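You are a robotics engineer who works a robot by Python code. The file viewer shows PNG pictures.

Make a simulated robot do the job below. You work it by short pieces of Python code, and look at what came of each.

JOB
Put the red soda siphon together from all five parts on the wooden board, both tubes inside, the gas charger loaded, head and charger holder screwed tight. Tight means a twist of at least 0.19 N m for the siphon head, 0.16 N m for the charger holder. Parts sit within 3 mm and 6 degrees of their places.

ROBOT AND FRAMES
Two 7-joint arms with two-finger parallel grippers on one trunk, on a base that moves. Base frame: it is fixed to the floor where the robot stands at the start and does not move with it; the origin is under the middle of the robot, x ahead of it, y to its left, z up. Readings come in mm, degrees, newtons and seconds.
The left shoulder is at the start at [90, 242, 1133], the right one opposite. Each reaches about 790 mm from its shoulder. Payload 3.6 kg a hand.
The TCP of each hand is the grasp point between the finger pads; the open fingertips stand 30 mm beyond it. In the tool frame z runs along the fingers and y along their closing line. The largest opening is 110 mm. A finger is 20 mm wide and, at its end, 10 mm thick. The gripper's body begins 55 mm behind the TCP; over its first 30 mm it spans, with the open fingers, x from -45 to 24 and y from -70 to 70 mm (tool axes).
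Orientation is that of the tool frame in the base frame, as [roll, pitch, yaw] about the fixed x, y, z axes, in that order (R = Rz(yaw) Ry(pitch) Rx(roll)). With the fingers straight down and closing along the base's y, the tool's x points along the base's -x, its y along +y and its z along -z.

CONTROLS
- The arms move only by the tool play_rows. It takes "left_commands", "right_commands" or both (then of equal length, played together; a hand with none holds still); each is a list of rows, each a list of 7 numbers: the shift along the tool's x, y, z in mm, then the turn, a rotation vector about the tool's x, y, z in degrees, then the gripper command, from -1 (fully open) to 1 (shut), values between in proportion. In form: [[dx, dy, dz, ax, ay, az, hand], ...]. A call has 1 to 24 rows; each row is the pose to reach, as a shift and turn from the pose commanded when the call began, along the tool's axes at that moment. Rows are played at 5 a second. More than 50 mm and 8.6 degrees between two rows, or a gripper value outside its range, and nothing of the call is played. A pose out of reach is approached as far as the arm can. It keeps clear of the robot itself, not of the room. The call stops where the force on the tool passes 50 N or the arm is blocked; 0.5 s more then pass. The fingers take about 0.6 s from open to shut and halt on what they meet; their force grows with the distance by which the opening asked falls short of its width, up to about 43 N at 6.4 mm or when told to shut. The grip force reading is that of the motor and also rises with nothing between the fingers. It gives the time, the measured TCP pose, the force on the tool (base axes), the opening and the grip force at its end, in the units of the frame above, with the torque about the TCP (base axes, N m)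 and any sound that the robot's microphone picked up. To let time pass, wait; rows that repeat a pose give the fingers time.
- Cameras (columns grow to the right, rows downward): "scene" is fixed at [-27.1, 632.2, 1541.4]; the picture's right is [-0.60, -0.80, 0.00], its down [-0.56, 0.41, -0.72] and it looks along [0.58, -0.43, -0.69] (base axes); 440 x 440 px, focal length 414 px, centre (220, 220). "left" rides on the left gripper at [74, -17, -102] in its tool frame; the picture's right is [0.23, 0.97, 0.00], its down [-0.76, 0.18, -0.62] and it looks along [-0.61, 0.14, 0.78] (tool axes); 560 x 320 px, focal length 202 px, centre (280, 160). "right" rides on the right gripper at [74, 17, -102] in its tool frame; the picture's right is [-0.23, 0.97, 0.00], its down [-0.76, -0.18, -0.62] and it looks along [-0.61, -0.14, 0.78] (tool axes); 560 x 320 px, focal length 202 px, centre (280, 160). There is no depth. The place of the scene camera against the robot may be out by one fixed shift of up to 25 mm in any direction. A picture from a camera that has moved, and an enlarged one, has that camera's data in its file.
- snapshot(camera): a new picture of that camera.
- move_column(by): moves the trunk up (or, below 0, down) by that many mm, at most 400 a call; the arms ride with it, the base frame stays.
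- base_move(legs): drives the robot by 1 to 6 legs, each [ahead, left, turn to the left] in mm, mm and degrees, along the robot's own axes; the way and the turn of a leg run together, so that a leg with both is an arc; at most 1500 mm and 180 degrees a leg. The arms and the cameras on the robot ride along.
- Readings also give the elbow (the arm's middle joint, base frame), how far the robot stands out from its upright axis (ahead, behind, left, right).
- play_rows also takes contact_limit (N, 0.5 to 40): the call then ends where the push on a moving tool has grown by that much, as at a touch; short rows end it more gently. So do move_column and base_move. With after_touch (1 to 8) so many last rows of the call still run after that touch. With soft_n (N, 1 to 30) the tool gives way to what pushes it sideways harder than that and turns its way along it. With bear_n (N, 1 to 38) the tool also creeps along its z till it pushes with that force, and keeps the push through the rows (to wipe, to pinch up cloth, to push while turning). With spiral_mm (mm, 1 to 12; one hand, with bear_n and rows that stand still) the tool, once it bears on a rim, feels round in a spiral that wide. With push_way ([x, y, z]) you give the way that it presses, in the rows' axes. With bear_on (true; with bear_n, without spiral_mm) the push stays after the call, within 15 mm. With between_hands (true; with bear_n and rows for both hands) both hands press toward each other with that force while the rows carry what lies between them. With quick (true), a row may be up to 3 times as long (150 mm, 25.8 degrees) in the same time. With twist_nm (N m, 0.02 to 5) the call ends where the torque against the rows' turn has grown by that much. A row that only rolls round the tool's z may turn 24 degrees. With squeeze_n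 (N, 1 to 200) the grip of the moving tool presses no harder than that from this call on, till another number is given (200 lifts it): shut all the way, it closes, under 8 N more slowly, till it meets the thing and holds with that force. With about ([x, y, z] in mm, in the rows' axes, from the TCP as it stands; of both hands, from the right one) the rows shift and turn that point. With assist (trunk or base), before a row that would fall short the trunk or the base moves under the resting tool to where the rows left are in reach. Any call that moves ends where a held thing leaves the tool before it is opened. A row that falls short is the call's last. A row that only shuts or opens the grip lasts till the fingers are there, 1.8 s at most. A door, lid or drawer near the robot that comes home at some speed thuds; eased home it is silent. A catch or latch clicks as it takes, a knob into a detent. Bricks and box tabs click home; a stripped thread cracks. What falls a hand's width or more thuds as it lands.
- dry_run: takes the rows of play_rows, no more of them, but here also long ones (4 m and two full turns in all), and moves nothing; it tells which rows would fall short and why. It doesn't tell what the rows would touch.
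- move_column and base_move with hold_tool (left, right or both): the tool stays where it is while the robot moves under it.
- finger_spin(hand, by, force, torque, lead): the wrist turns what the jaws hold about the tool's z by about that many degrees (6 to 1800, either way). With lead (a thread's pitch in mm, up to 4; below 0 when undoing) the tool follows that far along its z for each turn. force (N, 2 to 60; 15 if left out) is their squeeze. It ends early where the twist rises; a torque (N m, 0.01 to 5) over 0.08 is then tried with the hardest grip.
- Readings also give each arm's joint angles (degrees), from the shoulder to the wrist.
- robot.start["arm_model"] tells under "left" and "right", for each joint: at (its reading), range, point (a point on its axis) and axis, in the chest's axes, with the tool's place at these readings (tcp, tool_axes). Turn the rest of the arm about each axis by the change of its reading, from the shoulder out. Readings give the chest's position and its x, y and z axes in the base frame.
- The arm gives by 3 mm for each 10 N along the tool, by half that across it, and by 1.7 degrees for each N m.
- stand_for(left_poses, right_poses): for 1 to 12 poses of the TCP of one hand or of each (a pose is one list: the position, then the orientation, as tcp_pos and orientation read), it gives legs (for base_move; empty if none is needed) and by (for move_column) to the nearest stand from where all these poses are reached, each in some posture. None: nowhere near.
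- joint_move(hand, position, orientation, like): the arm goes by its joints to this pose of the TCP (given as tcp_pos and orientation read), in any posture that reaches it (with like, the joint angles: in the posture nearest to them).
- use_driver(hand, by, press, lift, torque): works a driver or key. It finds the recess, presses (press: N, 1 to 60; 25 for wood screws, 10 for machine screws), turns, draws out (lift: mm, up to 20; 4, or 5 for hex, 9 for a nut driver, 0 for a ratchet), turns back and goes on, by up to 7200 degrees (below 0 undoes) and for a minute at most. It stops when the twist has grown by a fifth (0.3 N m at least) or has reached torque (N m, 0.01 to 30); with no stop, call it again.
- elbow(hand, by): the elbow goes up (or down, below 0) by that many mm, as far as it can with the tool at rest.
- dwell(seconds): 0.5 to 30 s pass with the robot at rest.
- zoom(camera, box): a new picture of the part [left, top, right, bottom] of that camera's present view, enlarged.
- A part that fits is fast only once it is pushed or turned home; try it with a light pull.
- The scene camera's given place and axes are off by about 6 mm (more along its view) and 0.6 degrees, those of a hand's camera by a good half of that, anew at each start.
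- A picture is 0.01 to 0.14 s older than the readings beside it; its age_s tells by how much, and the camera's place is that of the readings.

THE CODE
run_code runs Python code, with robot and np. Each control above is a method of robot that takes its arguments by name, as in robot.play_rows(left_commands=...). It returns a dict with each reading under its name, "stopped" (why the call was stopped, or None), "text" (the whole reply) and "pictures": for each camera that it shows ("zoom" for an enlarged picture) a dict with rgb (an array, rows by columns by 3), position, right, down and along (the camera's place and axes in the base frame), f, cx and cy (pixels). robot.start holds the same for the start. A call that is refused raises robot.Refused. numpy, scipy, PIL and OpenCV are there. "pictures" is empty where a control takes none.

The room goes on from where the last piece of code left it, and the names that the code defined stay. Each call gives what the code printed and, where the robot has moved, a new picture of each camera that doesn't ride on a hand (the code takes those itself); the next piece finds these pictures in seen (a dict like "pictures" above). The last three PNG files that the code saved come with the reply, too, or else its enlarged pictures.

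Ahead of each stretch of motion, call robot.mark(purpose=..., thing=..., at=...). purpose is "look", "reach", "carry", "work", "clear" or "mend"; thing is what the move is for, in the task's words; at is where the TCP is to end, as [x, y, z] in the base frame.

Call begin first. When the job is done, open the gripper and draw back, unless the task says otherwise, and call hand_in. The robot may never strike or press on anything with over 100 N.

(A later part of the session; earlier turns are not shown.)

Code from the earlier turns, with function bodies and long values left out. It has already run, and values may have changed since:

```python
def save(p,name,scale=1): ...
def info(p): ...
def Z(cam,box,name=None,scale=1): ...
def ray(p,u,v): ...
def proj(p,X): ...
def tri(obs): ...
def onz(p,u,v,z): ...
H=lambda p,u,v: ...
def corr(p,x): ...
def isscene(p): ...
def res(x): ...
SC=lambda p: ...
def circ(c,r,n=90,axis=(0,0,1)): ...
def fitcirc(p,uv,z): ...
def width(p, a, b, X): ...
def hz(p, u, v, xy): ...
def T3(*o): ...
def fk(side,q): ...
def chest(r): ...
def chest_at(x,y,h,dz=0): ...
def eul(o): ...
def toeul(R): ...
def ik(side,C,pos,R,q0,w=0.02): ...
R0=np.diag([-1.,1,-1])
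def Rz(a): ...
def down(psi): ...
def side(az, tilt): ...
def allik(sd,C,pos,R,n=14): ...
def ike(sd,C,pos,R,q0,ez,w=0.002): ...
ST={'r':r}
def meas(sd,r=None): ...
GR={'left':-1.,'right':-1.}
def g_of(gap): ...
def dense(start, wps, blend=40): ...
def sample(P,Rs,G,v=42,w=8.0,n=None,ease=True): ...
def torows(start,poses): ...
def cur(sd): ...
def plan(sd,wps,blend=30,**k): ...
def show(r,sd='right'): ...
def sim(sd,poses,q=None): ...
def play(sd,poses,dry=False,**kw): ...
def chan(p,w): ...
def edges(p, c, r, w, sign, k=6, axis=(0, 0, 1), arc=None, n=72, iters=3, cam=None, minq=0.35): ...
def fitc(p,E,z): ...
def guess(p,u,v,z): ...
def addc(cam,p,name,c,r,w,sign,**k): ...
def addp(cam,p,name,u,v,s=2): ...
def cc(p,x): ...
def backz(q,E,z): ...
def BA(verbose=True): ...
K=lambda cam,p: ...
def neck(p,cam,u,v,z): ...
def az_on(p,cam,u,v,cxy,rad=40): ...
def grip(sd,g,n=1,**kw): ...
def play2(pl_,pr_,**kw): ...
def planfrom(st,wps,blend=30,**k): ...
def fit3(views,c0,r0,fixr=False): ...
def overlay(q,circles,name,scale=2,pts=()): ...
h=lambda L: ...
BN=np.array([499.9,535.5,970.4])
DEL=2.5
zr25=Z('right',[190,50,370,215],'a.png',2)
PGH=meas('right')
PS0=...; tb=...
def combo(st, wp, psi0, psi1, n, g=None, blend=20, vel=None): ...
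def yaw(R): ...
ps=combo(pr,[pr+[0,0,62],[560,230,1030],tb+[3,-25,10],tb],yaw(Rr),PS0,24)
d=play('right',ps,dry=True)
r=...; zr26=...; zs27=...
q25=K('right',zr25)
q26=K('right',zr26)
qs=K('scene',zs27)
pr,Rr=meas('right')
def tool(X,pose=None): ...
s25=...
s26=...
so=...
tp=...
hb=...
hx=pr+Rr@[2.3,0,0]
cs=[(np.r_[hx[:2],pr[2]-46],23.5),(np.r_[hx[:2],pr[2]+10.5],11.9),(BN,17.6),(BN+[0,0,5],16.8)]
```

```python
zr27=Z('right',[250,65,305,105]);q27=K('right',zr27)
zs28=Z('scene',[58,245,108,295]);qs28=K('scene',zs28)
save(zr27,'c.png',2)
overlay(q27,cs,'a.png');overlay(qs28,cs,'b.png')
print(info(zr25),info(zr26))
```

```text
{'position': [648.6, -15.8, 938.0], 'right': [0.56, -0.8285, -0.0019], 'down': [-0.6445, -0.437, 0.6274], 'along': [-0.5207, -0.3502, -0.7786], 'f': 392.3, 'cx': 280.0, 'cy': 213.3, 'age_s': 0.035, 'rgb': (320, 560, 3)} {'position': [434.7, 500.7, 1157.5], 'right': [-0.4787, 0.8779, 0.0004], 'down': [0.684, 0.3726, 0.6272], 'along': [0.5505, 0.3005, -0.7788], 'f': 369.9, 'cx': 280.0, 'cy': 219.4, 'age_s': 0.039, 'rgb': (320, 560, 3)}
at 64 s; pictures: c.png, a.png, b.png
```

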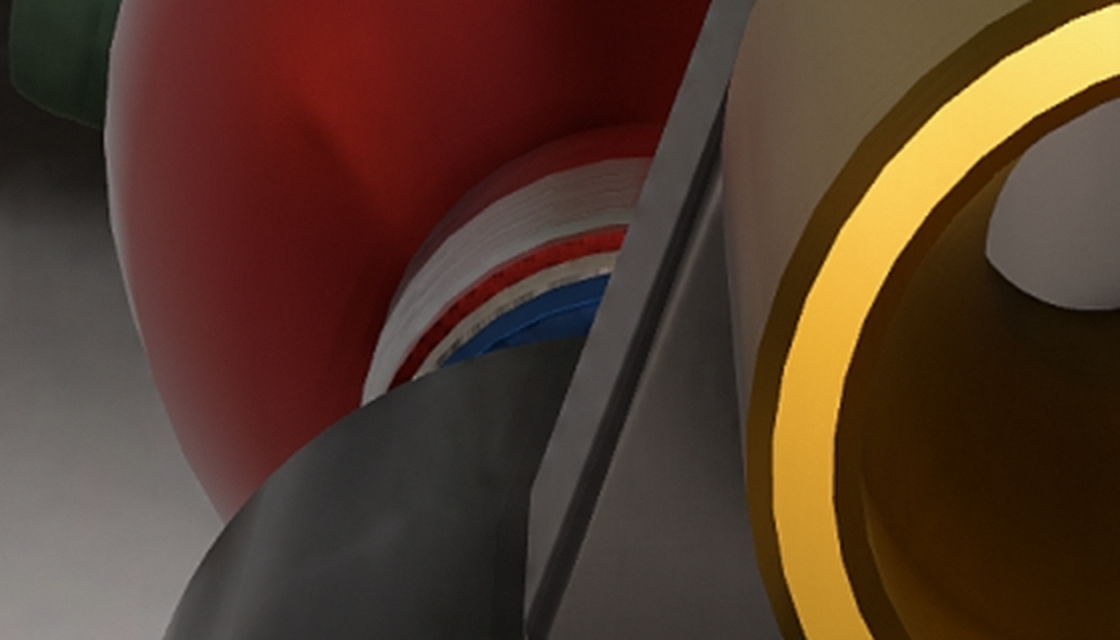

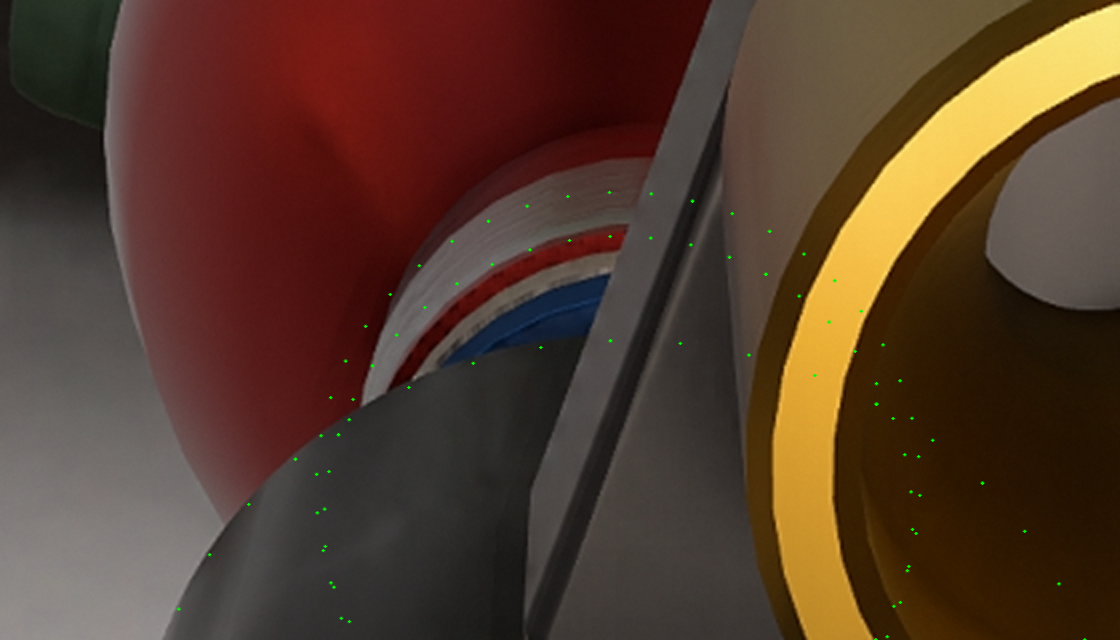

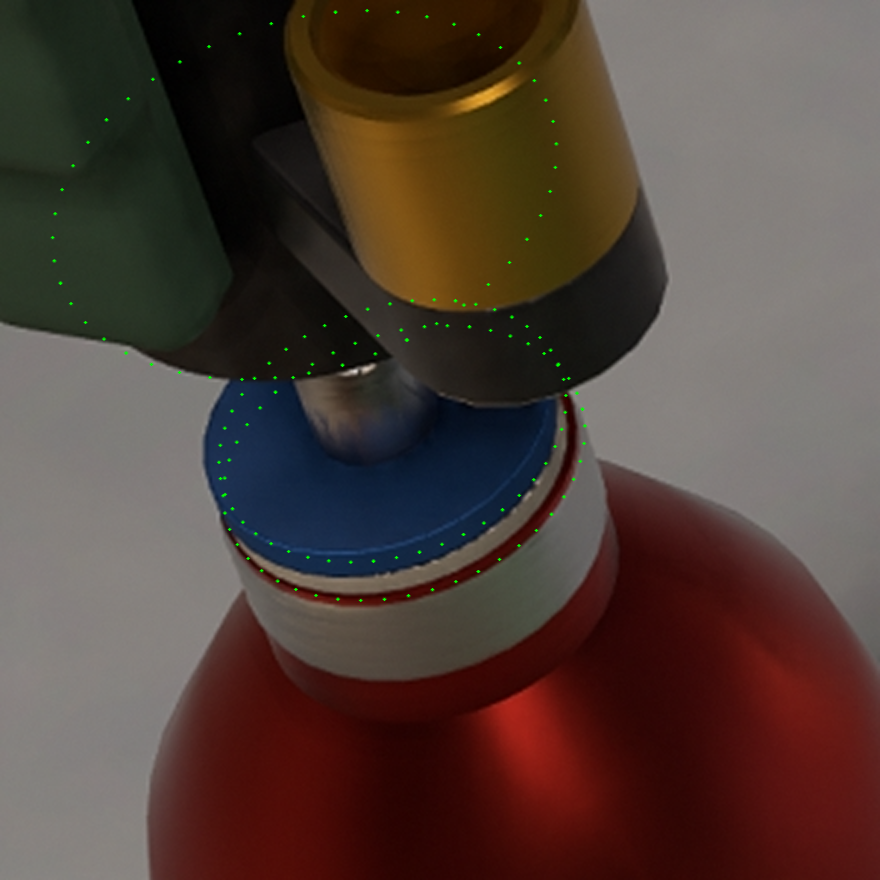

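```python
pr,Rr=meas('right');d=np.array([0.7,2.2,0]);D0=down(yaw(Rr))
robot.mark(purpose='carry',thing='siphon head',at=(pr+d-[0,0,48]).tolist())
ps=[(pr+d*t-[0,0,z],D0,1) for t,z in [(.8,5),(1,14),(1,24),(1,30),(1,33),(1,36),(1,39),(1,42),(1,45),(1,48),(1,51),(1,54),(1,57)]]
r=play('right',ps,contact_limit=5)
print('left',r['left_wrist_force'],r['left_tcp_pos'])
zs29=Z('scene',[40,235,120,315],'a.png',2);zr28=Z('right',[190,40,370,215],'b.png',2)
```

```text
stopped: stopped in row 11 (right hand): the force on the tool changed by as much as was asked; the commanded pose now lies on the row's line, as far along as the tool got | t 67.0
right [501.8, 539.0, 1012.7] [180.0, 0.2, -138.2] F [-1.2, 1.0, -0.3] T [0.05, -0.05, -0.01] gap 47.3 42.7 q [109.2, 17.8, -89.2, 78.0, -122.2, 116.1, -159.9] el [527.5, 249.8, 1177.0]
right joints allow a turn about the tool's z of: [350.0, -10.0]
stopped in row 11 (right hand): the force on the tool changed by as much as was asked; the commanded pose now lies on the row's line, as far along as the tool got
left [0.5, -0.2, -1.6] [493.1, 535.6, 857.4]
at 67 s; pictures: scene, a.png, b.png
```

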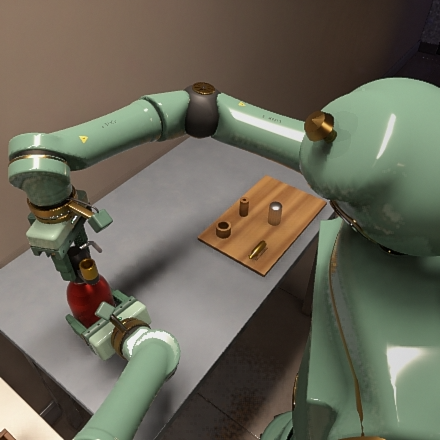

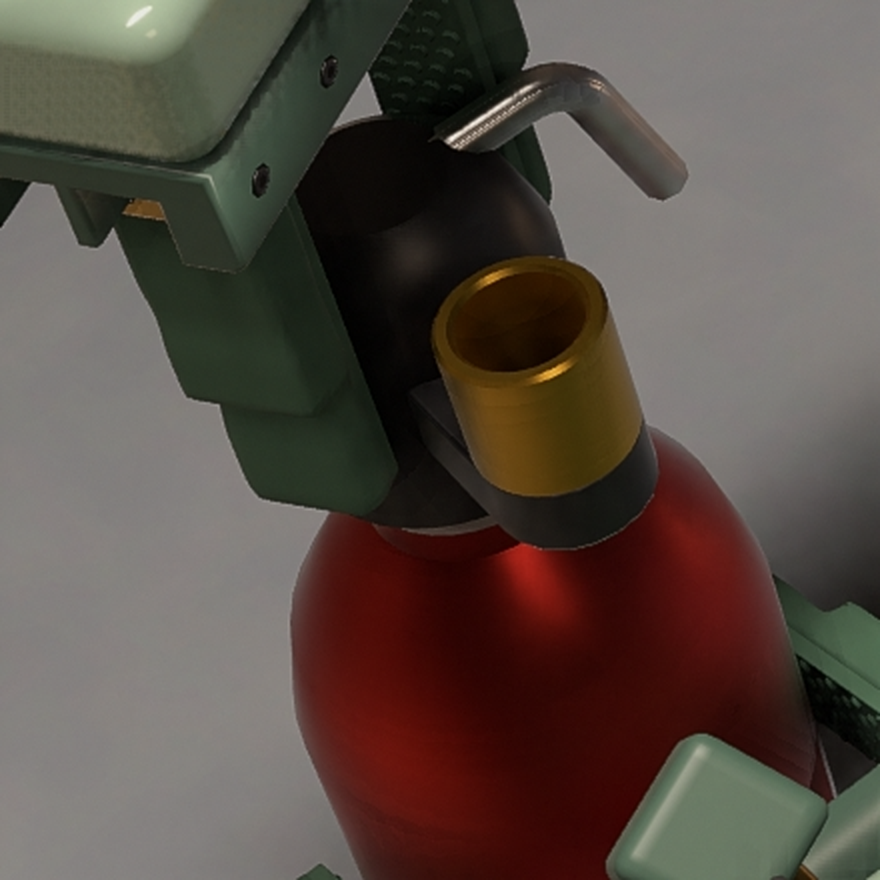

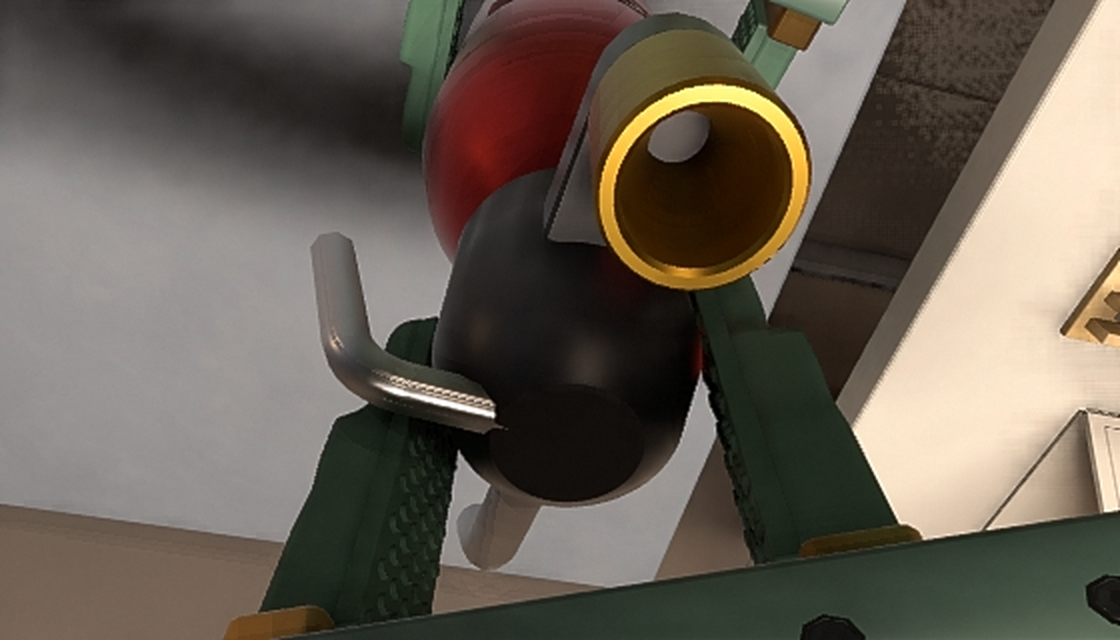

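```python
robot.mark(purpose='work',thing='siphon head (screw on)',at=meas('right')[0].tolist())
def turn(angles,about,**kw):
    rows=[[0,0,0,0,0,float(a),1] for a in angles]
    r=robot.play_rows(right_commands=rows,about=list(about),**kw);ST['r']=r;GR['right']=1;show(r,('right','left'));return r
ang=np.cumsum([6,10]+[14.5]*20+[10,5]);print(ang[-1])
print(robot.dry_run(right_commands=[[0,0,0,0,0,float(a),1] for a in ang])['text'])
r=turn(ang,[2.5,0,0],bear_n=6,twist_nm=0.15)
zs30=Z('scene',[40,235,120,315],'a.png',2);zr29=Z('right',[190,40,370,215],'b.png',2)
```

```text
321.0
every row is in reach
stopped: None | t 72.2
right [501.4, 539.9, 1010.2] [-180.0, 0.1, -99.2] F [2.0, 0.7, 3.7] T [-0.07, -0.01, 0.04] gap 47.3 42.7 q [92.0, 13.4, -62.4, 78.0, -165.0, 147.4, 138.9] el [514.1, 269.3, 1096.4]
left [493.1, 535.6, 857.3] [179.8, -74.9, 10.3] F [0.7, 0.1, -2.8] T [0.07, -0.13, 0.01] gap 79.5 34.6 q [82.3, 13.2, -111.6, 98.4, 142.3, 70.6, 87.0] el [130.9, 699.4, 1022.0]
right joints allow a turn about the tool's z of: [30.0, -330.0]
at 72 s; pictures: scene, a.png, b.png
```

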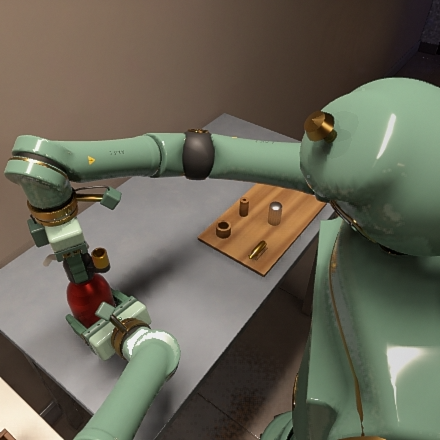

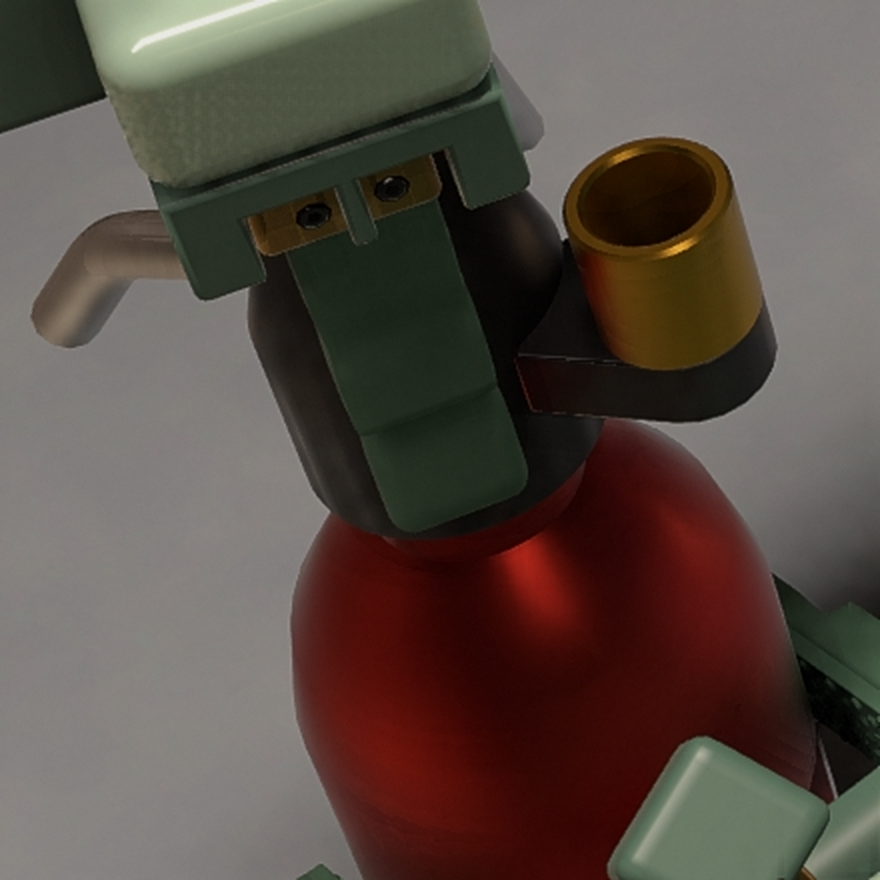

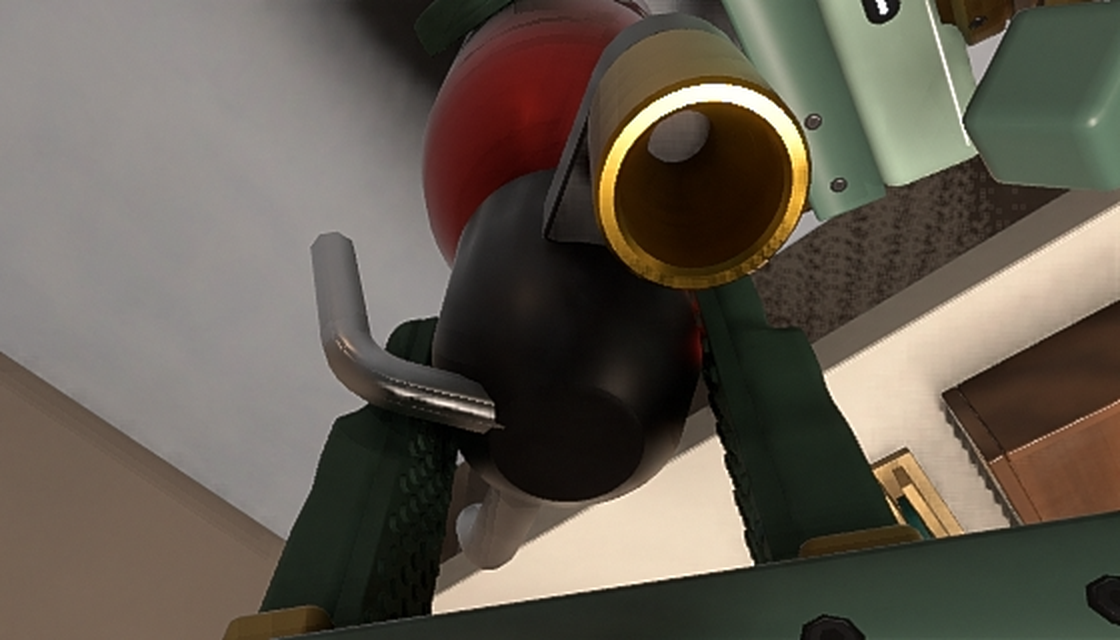

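```python
def regrip(sx,lift=53,gap=60):
    g=g_of(gap)
    rows=[[0,0,0,0,0,0,g],[0,0,-16,0,0,0,g],[0,0,-40,0,0,0,g],[sx,0,-lift,0,0,0,g]]
    rows+=[[sx,0,-lift,0,0,-float(a),g] for a in (14,37,60,83,106,129,152,170,180)]
    rows+=[[2*sx,0,z,0,0,-180,g] for z in (-42,-22,-7,0)]
    return rows
rows=regrip(2.4)
print(robot.dry_run(right_commands=rows)['text'])
robot.mark(purpose='work',thing='siphon head (fresh grip for the next half turn)',at=meas('right')[0].tolist())
r=robot.play_rows(right_commands=rows);ST['r']=r;GR['right']=rows[-1][-1];show(r)
zr30=Z('right',[190,60,370,235],'a.png',2);zs31=Z('scene',[40,235,120,315],'b.png',2)
```

```text
every row is in reach
stopped: None | t 76.6
right [499.7, 534.3, 1007.5] [-179.8, 0.4, 80.6] F [0.1, -0.3, 0.5] T [-0.01, 0.03, -0.01] gap 60.4 0.1 q [113.2, 18.0, -96.8, 79.0, -112.9, 108.8, -15.3] el [525.9, 244.8, 1195.7]
right joints allow a turn about the tool's z of: [210.0, -160.0]
at 77 s; pictures: scene, a.png, b.png
```

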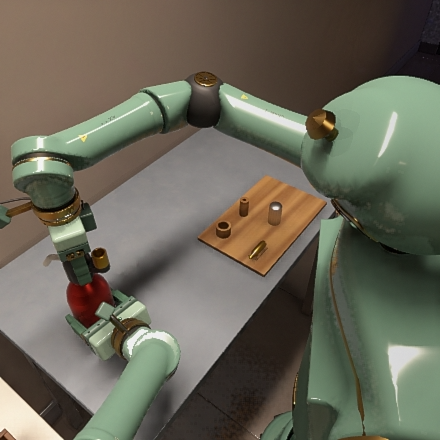

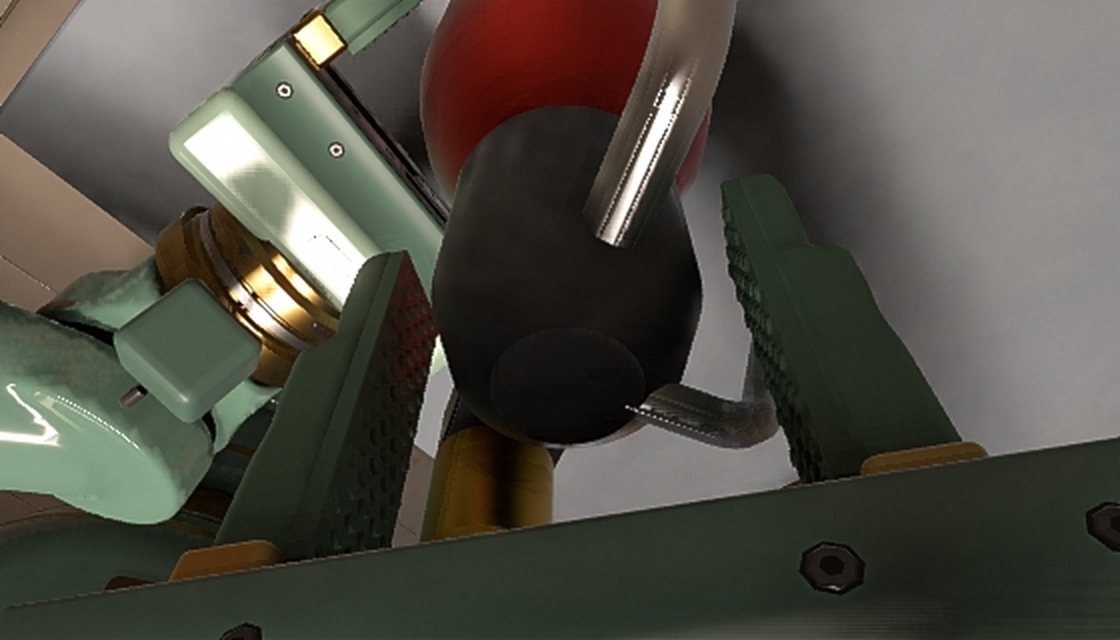

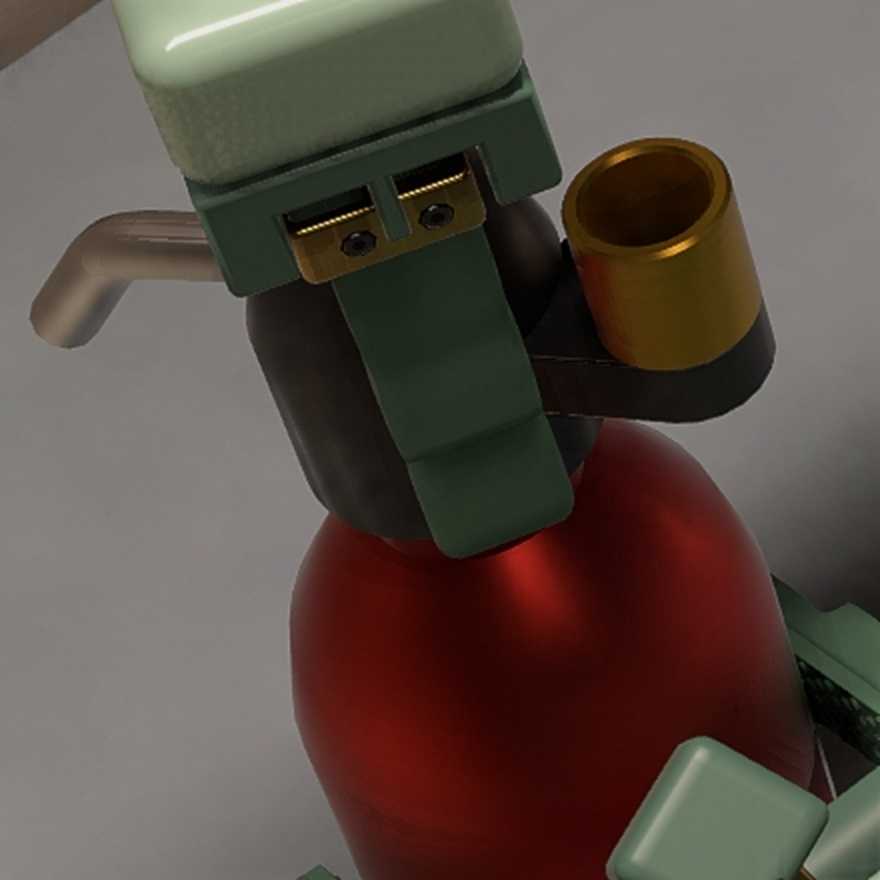

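```python
q=K('right',zr30);pr,Rr=meas('right')
t=fitcirc(q,[(491,385),(512,345),(565,328),(622,345),(645,385),(625,422),(570,443),(512,425)],1020.3);print(t,tool(np.r_[t[:2],1020.3]))
hc_t=tool(np.r_[t[:2],1020.3]);dx=float(hc_t[0]+2.4);print(dx)
rows=[[dx,float(hc_t[1]),-1.5,0,0,0,g_of(58)],[dx,float(hc_t[1]),-1.5,0,0,0,1]]
r=robot.play_rows(right_commands=rows);ST['r']=r;GR['right']=1;show(r,('right','left'))
zr31=Z('right',[190,60,370,235],'a.png',2);zs32=Z('scene',[40,235,120,315],'b.png',2)
```

```text
[499.1 536.3  11.6] [  1.8  -0.9 -12.8]
4.232372574423748
stopped: None | t 77.7
right [499.8, 538.5, 1009.0] [-179.7, 0.2, 81.0] F [0.1, 1.1, 0.1] T [0.06, -0.01, 0.0] gap 47.6 42.6 q [113.3, 17.3, -96.8, 77.8, -112.7, 108.8, -16.0] el [522.0, 248.2, 1197.0]
left [493.0, 535.5, 857.4] [180.0, -74.8, 10.1] F [0.1, -0.9, -1.3] T [0.05, 0.01, 0.02] gap 79.5 34.3 q [82.2, 13.2, -111.7, 98.2, 142.4, 70.4, 87.1] el [131.0, 696.6, 1023.6]
right joints allow a turn about the tool's z of: [210.0, -150.0]
at 78 s; pictures: scene, a.png, b.png
```

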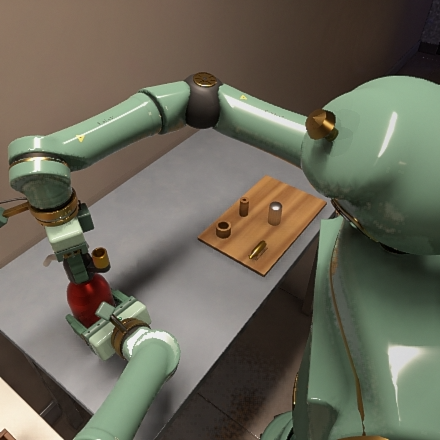

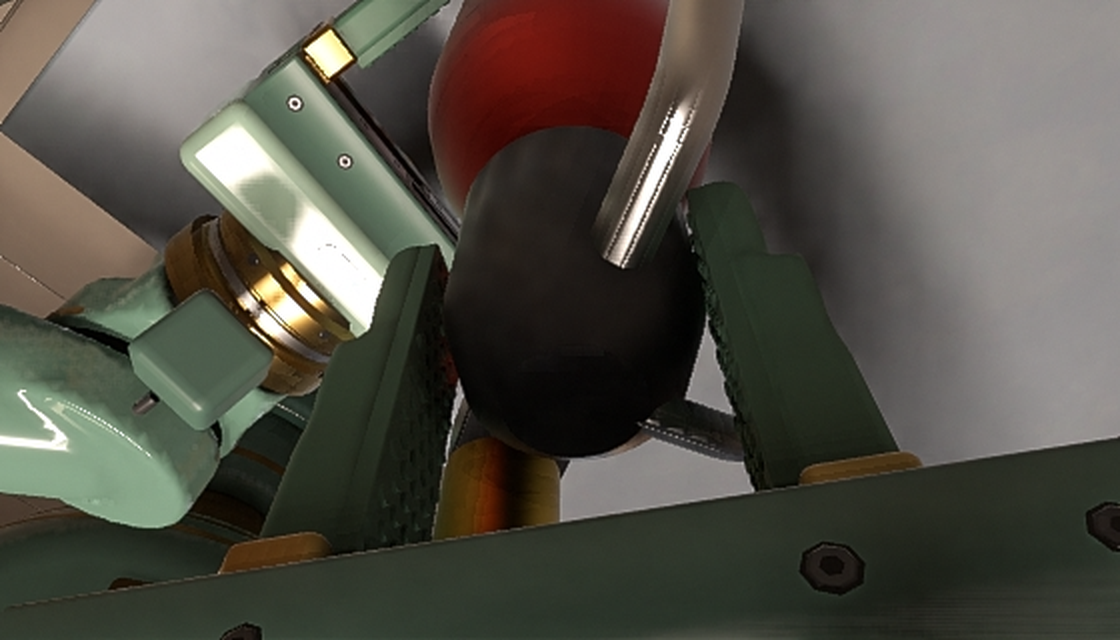

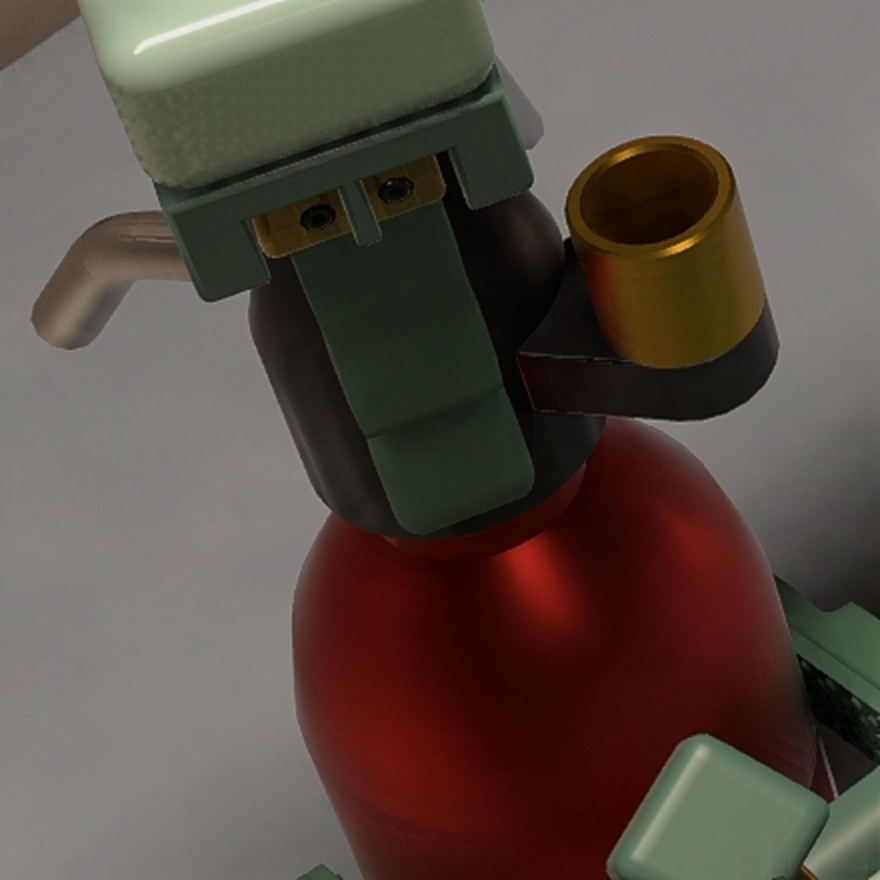

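```python
robot.mark(purpose='work',thing='siphon head (screw tight)',at=meas('right')[0].tolist())
ang=np.cumsum([5]+[10]*17+[6,4]);print(ang[-1])
r=turn(ang,[-2.4,0,0],bear_n=5,twist_nm=0.2)
zs33=Z('scene',[40,235,120,315],'a.png',2);zr32=Z('right',[190,60,370,235],'b.png',2)
```

```text
185
stopped: None | t 82.1
right [498.7, 534.0, 1007.5] [-179.8, 0.1, -104.1] F [-0.1, -2.6, 5.5] T [0.04, -0.31, 0.06] gap 47.6 42.6 q [101.2, 17.7, -78.4, 79.7, -137.2, 126.8, 160.9] el [526.2, 249.7, 1141.3]
left [493.0, 535.8, 857.4] [179.2, -74.8, 10.7] F [-0.7, 1.3, -3.1] T [-0.06, 0.03, -0.05] gap 79.5 34.5 q [82.2, 13.2, -111.6, 98.1, 142.6, 70.1, 87.3] el [131.0, 696.6, 1023.6]
right joints allow a turn about the tool's z of: [20.0, -340.0]
at 82 s; pictures: scene, a.png, b.png
```

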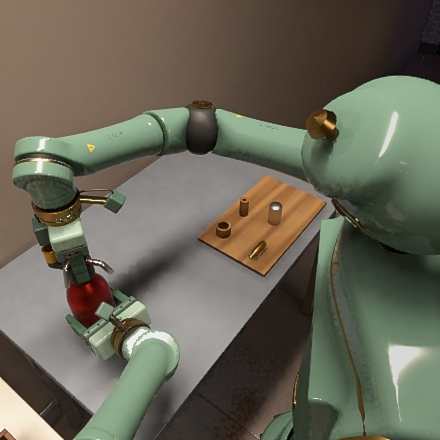

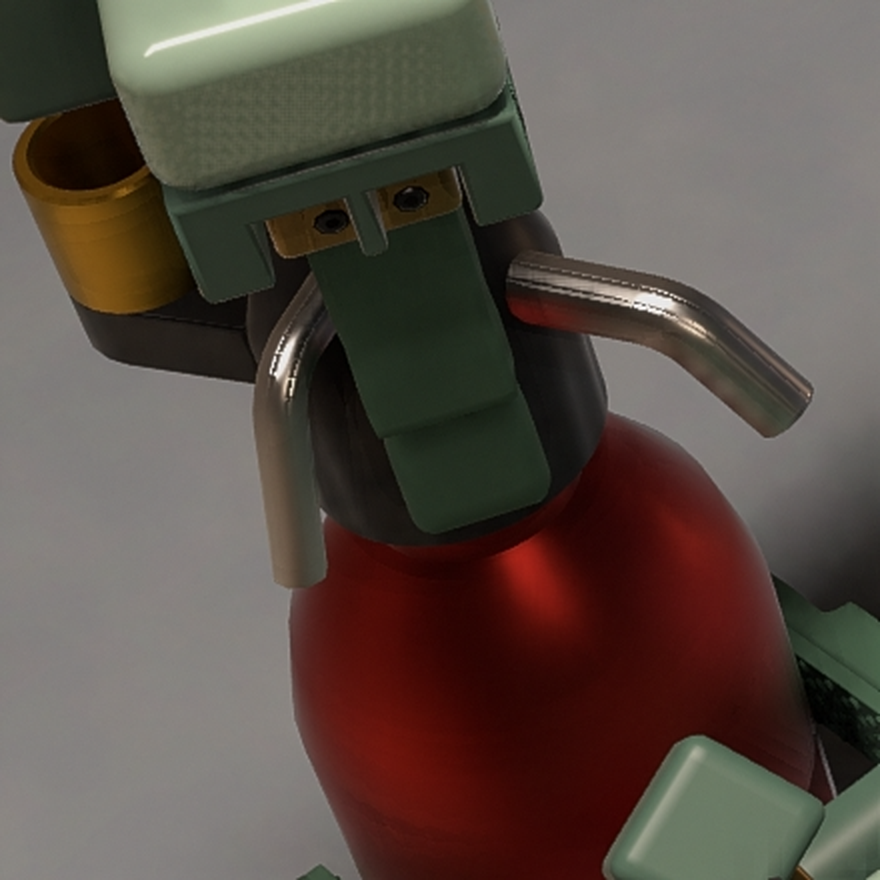

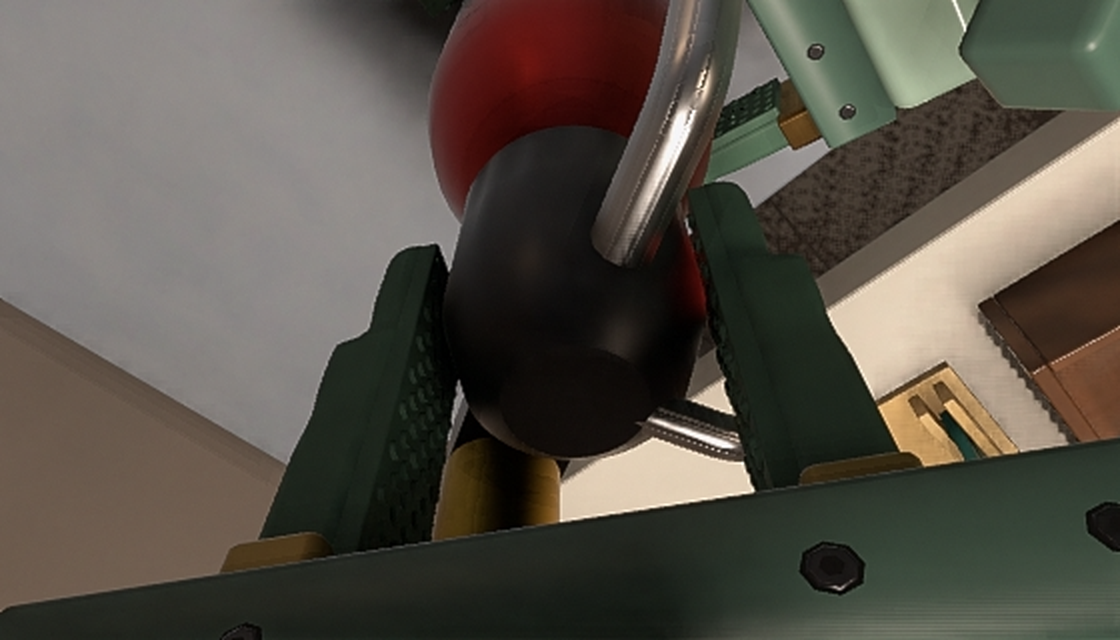

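```python
def regrip(lift=53,gap=60,dz=-1.6,back=180):
    g=g_of(gap)
    rows=[[0,0,dz,0,0,0,g],[0,0,-18,0,0,0,g],[0,0,-42,0,0,0,g],[0,0,-lift+dz,0,0,-4,g]]
    rows+=[[0,0,-lift+dz,0,0,-float(a),g] for a in (22,45,68,91,114,137,160,176)]
    rows+=[[0,0,z+dz,0,0,-180,g] for z in (-46,-26,-8,0)]
    return rows
rows=regrip()
d=robot.dry_run(right_commands=rows)['text'];print(d)
robot.mark(purpose='work',thing='siphon head (fresh grip for the next half turn)',at=meas('right')[0].tolist())
r=robot.play_rows(right_commands=rows);ST['r']=r;GR['right']=rows[-1][-1];show(r)
zr33=Z('right',[190,40,370,215],'a.png',2);zs34=Z('scene',[40,235,120,315],'b.png',2)
```

```text
every row is in reach
stopped: None | t 85.7
right [499.6, 534.5, 1007.9] [-179.6, 0.3, 75.9] F [0.7, 0.2, -0.6] T [-0.05, -0.01, 0.03] gap 60.4 0.1 q [114.6, 18.2, -98.2, 79.6, -110.9, 107.4, -9.7] el [521.3, 246.7, 1198.9]
right joints allow a turn about the tool's z of: [200.0, -160.0]
at 86 s; pictures: scene, a.png, b.png
```

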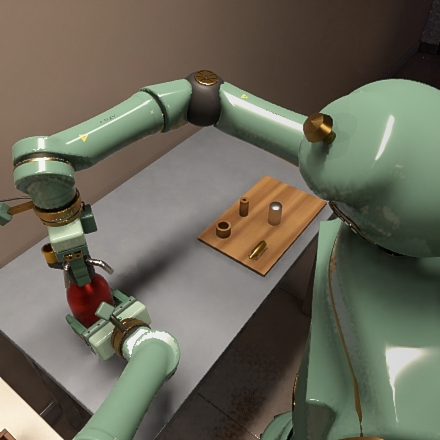

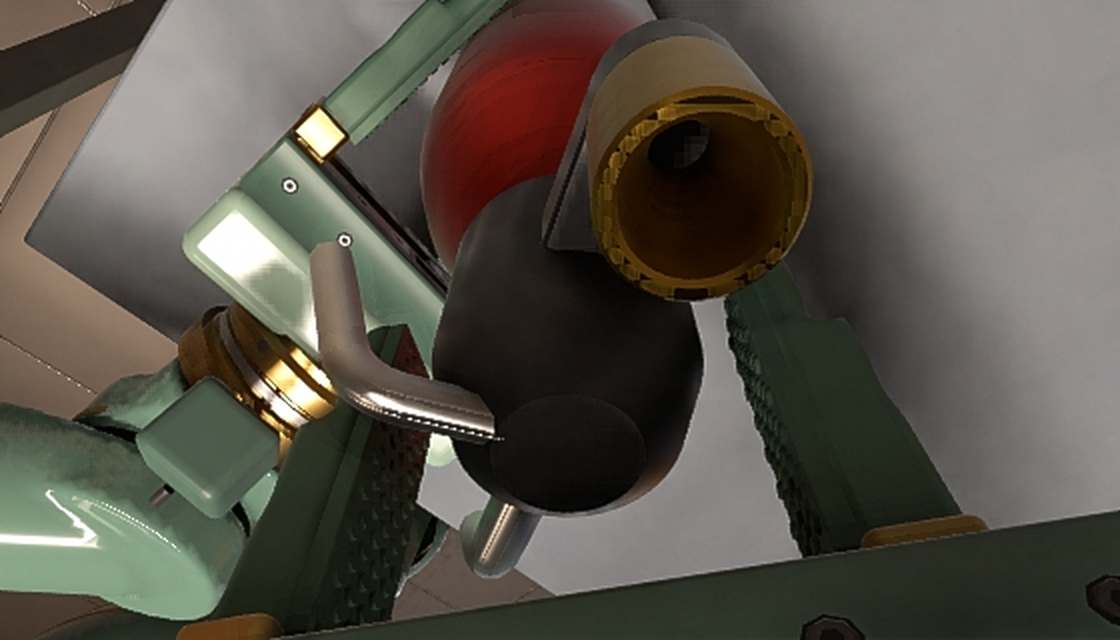

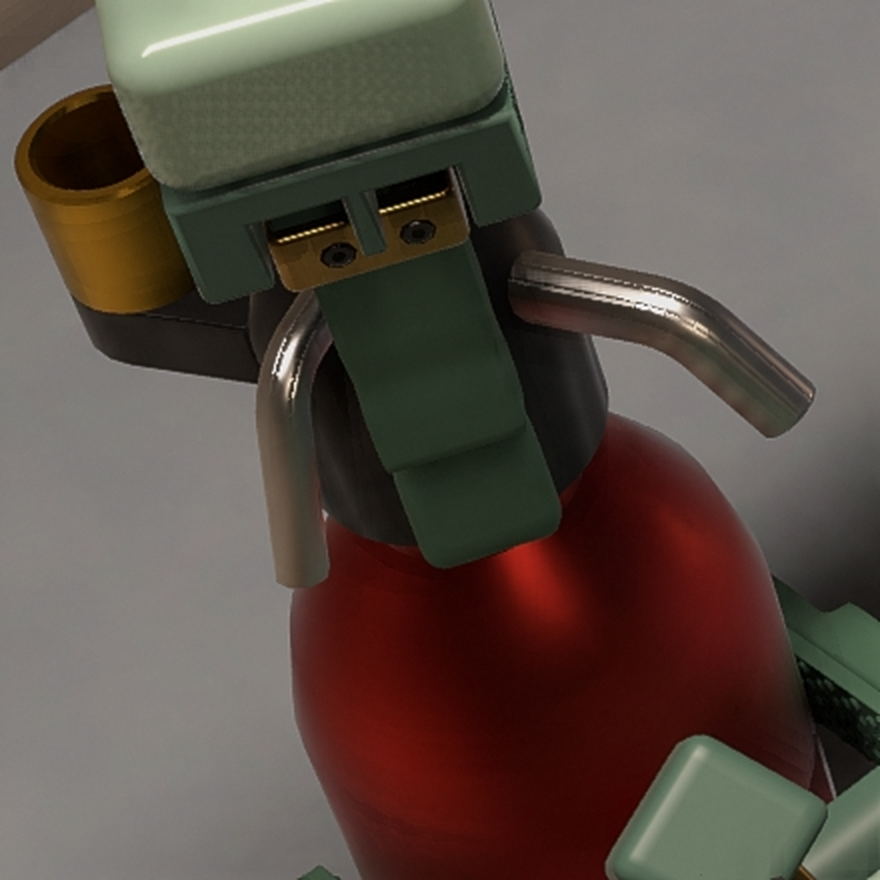

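```python
rows=[[-0.7,0,0,0,0,0,1]]
r=robot.play_rows(right_commands=rows);ST['r']=r;GR['right']=1;show(r)
robot.mark(purpose='work',thing='siphon head (screw tight)',at=meas('right')[0].tolist())
ang=np.cumsum([4]+[8]*21+[5,3]);print(ang[-1])
r=turn(ang,[2.0,0,0],bear_n=5,twist_nm=0.22)
zs35=Z('scene',[40,235,120,315],'a.png',2);zr34=Z('right',[190,40,370,215],'b.png',2)
```

```text
stopped: None | t 86.7
right [499.6, 534.3, 1008.1] [-179.7, 0.3, 75.8] F [-0.2, 0.4, -0.2] T [-0.02, -0.07, -0.07] gap 47.2 43.2 q [114.6, 18.3, -98.1, 79.7, -110.8, 107.4, -9.6] el [522.4, 246.7, 1201.3]
right joints allow a turn about the tool's z of: [200.0, -160.0]
180
stopped: None | t 91.9
right [500.2, 538.9, 1005.6] [-179.6, 0.4, -104.0] F [1.5, 2.9, 5.2] T [0.16, -0.12, 0.06] gap 47.2 42.8 q [103.3, 17.6, -81.1, 79.2, -133.4, 123.5, 162.7] el [528.1, 252.7, 1147.7]
left [492.8, 535.2, 857.4] [-179.5, -74.8, 9.5] F [-0.1, -2.0, -3.2] T [0.16, 0.07, -0.02] gap 79.5 33.9 q [82.6, 13.2, -111.6, 98.8, 142.6, 70.9, 86.5] el [129.6, 698.2, 1021.5]
right joints allow a turn about the tool's z of: [20.0, -340.0]
at 92 s; pictures: scene, a.png, b.png
```

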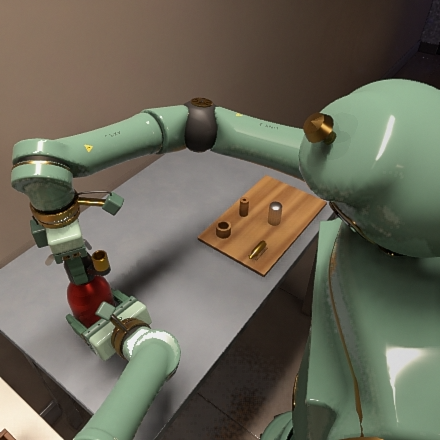

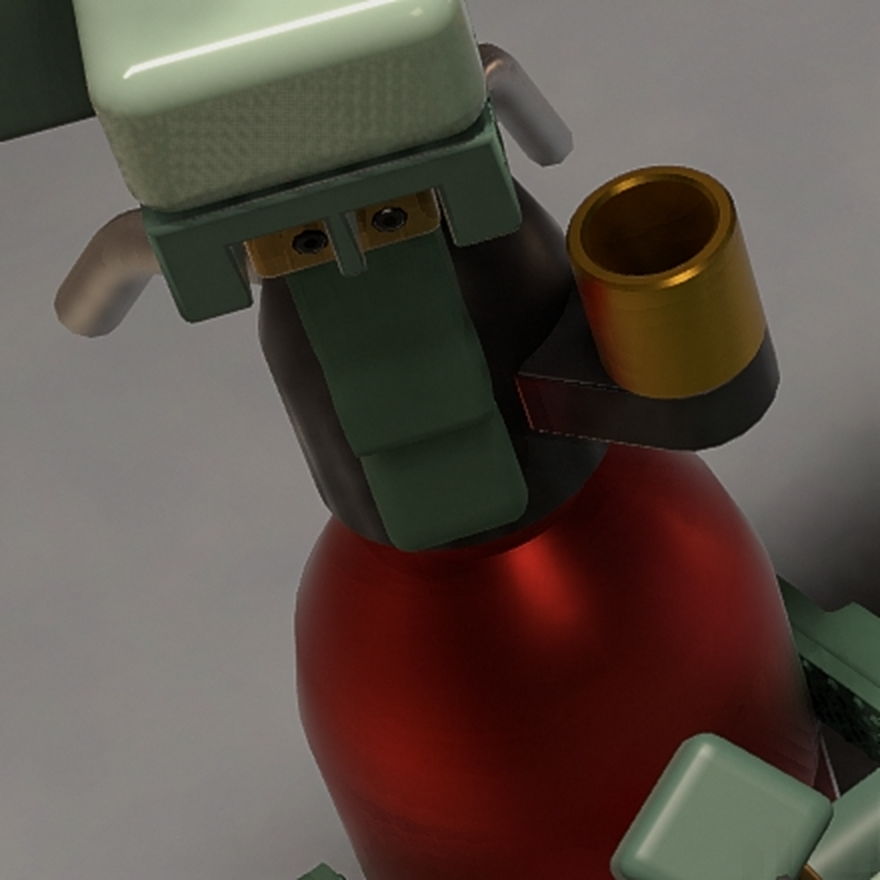

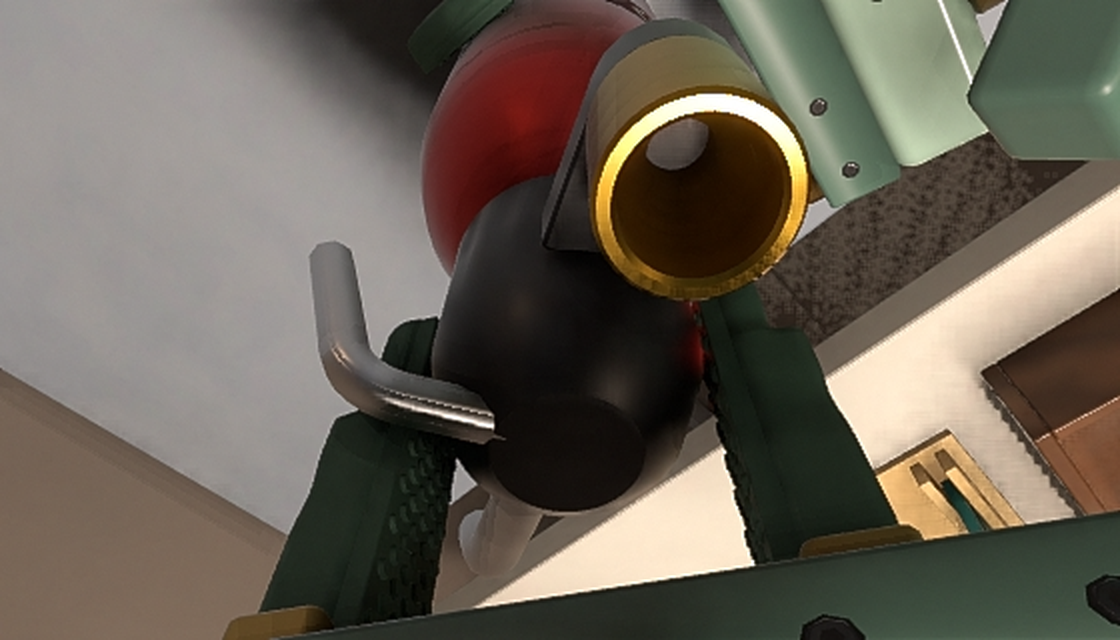

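```python
rows=regrip(dz=-1.4)
robot.mark(purpose='work',thing='siphon head (fresh grip for the next half turn)',at=meas('right')[0].tolist())
r=robot.play_rows(right_commands=rows);ST['r']=r;GR['right']=rows[-1][-1];show(r)
zr35=Z('right',[190,60,370,235],'a.png',2);zs36=Z('scene',[40,235,120,315],'b.png',2)
```

```text
stopped: None | t 95.5
right [500.6, 537.6, 1004.5] [-179.9, 0.4, 76.0] F [-0.4, 0.2, -0.4] T [-0.02, 0.01, -0.01] gap 60.4 0.1 q [115.7, 17.2, -100.4, 78.5, -108.6, 105.6, -9.7] el [520.5, 250.2, 1205.7]
right joints allow a turn about the tool's z of: [200.0, -160.0]
at 95 s; pictures: scene, a.png, b.png
```

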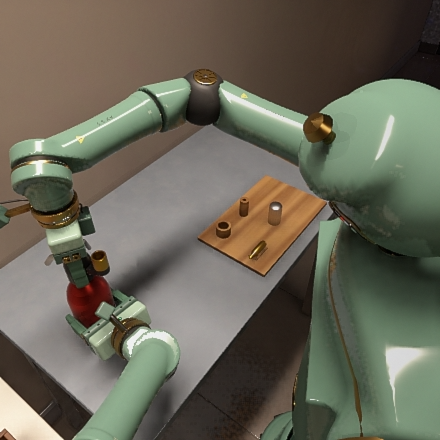

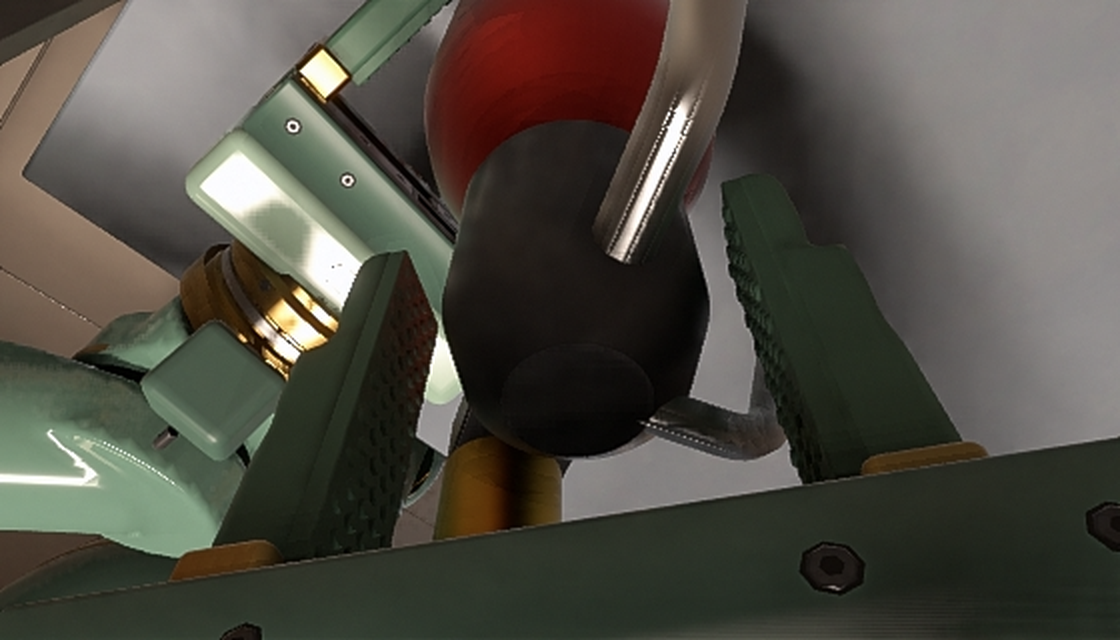

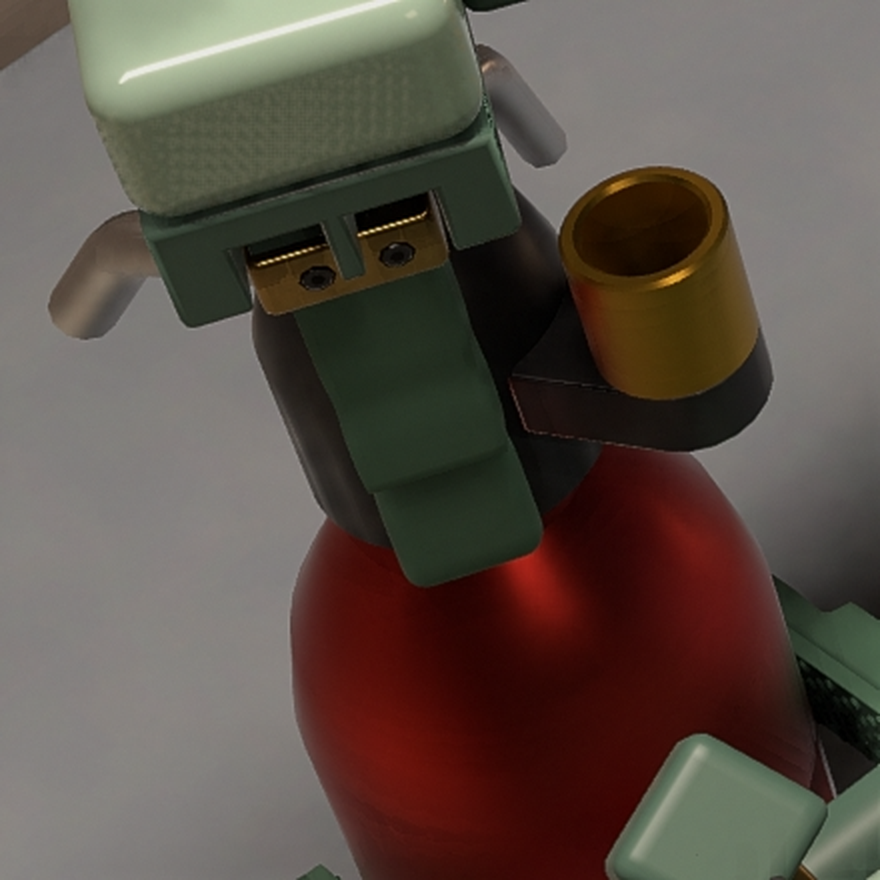

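```python
r=robot.play_rows(right_commands=[[0.6,0.3,-0.5,0,0,0,1]]);ST['r']=r;GR['right']=1;show(r)
robot.mark(purpose='work',thing='siphon head (screw tight)',at=meas('right')[0].tolist())
ang=np.cumsum([4]+[8]*21+[5,3])
y0=yaw(meas('right')[1])
r=turn(ang,[-2.1,0,0],bear_n=5,twist_nm=0.22);print('turned',(y0-yaw(meas('right')[1]))%360)
zs37=Z('scene',[40,235,120,315],'a.png',2);zr36=Z('right',[190,60,370,235],'b.png',2)
```

```text
stopped: None | t 96.5
right [500.7, 538.8, 1004.3] [-179.8, 0.4, 76.0] F [-0.9, -1.2, -0.2] T [-0.17, -0.09, 0.01] gap 47.4 43.3 q [115.6, 17.1, -100.4, 78.2, -108.5, 105.7, -10.0] el [520.5, 250.2, 1205.7]
right joints allow a turn about the tool's z of: [200.0, -160.0]
stopped: None | t 101.7
right [500.0, 535.1, 1003.2] [-179.9, 0.4, -103.9] F [1.2, 3.6, 5.0] T [0.11, -0.17, 0.04] gap 47.4 42.8 q [104.9, 18.6, -84.0, 80.2, -129.1, 120.1, 165.0] el [530.3, 249.2, 1153.8]
left [492.3, 535.9, 856.6] [-179.7, -74.7, 9.8] F [1.4, -3.6, -1.7] T [0.07, 0.04, 0.01] gap 79.5 34.3 q [82.6, 13.2, -111.6, 98.7, 142.7, 70.8, 86.6] el [133.6, 699.5, 1021.5]
right joints allow a turn about the tool's z of: [20.0, -340.0]
turned 179.9
at 102 s; pictures: scene, a.png, b.png
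```

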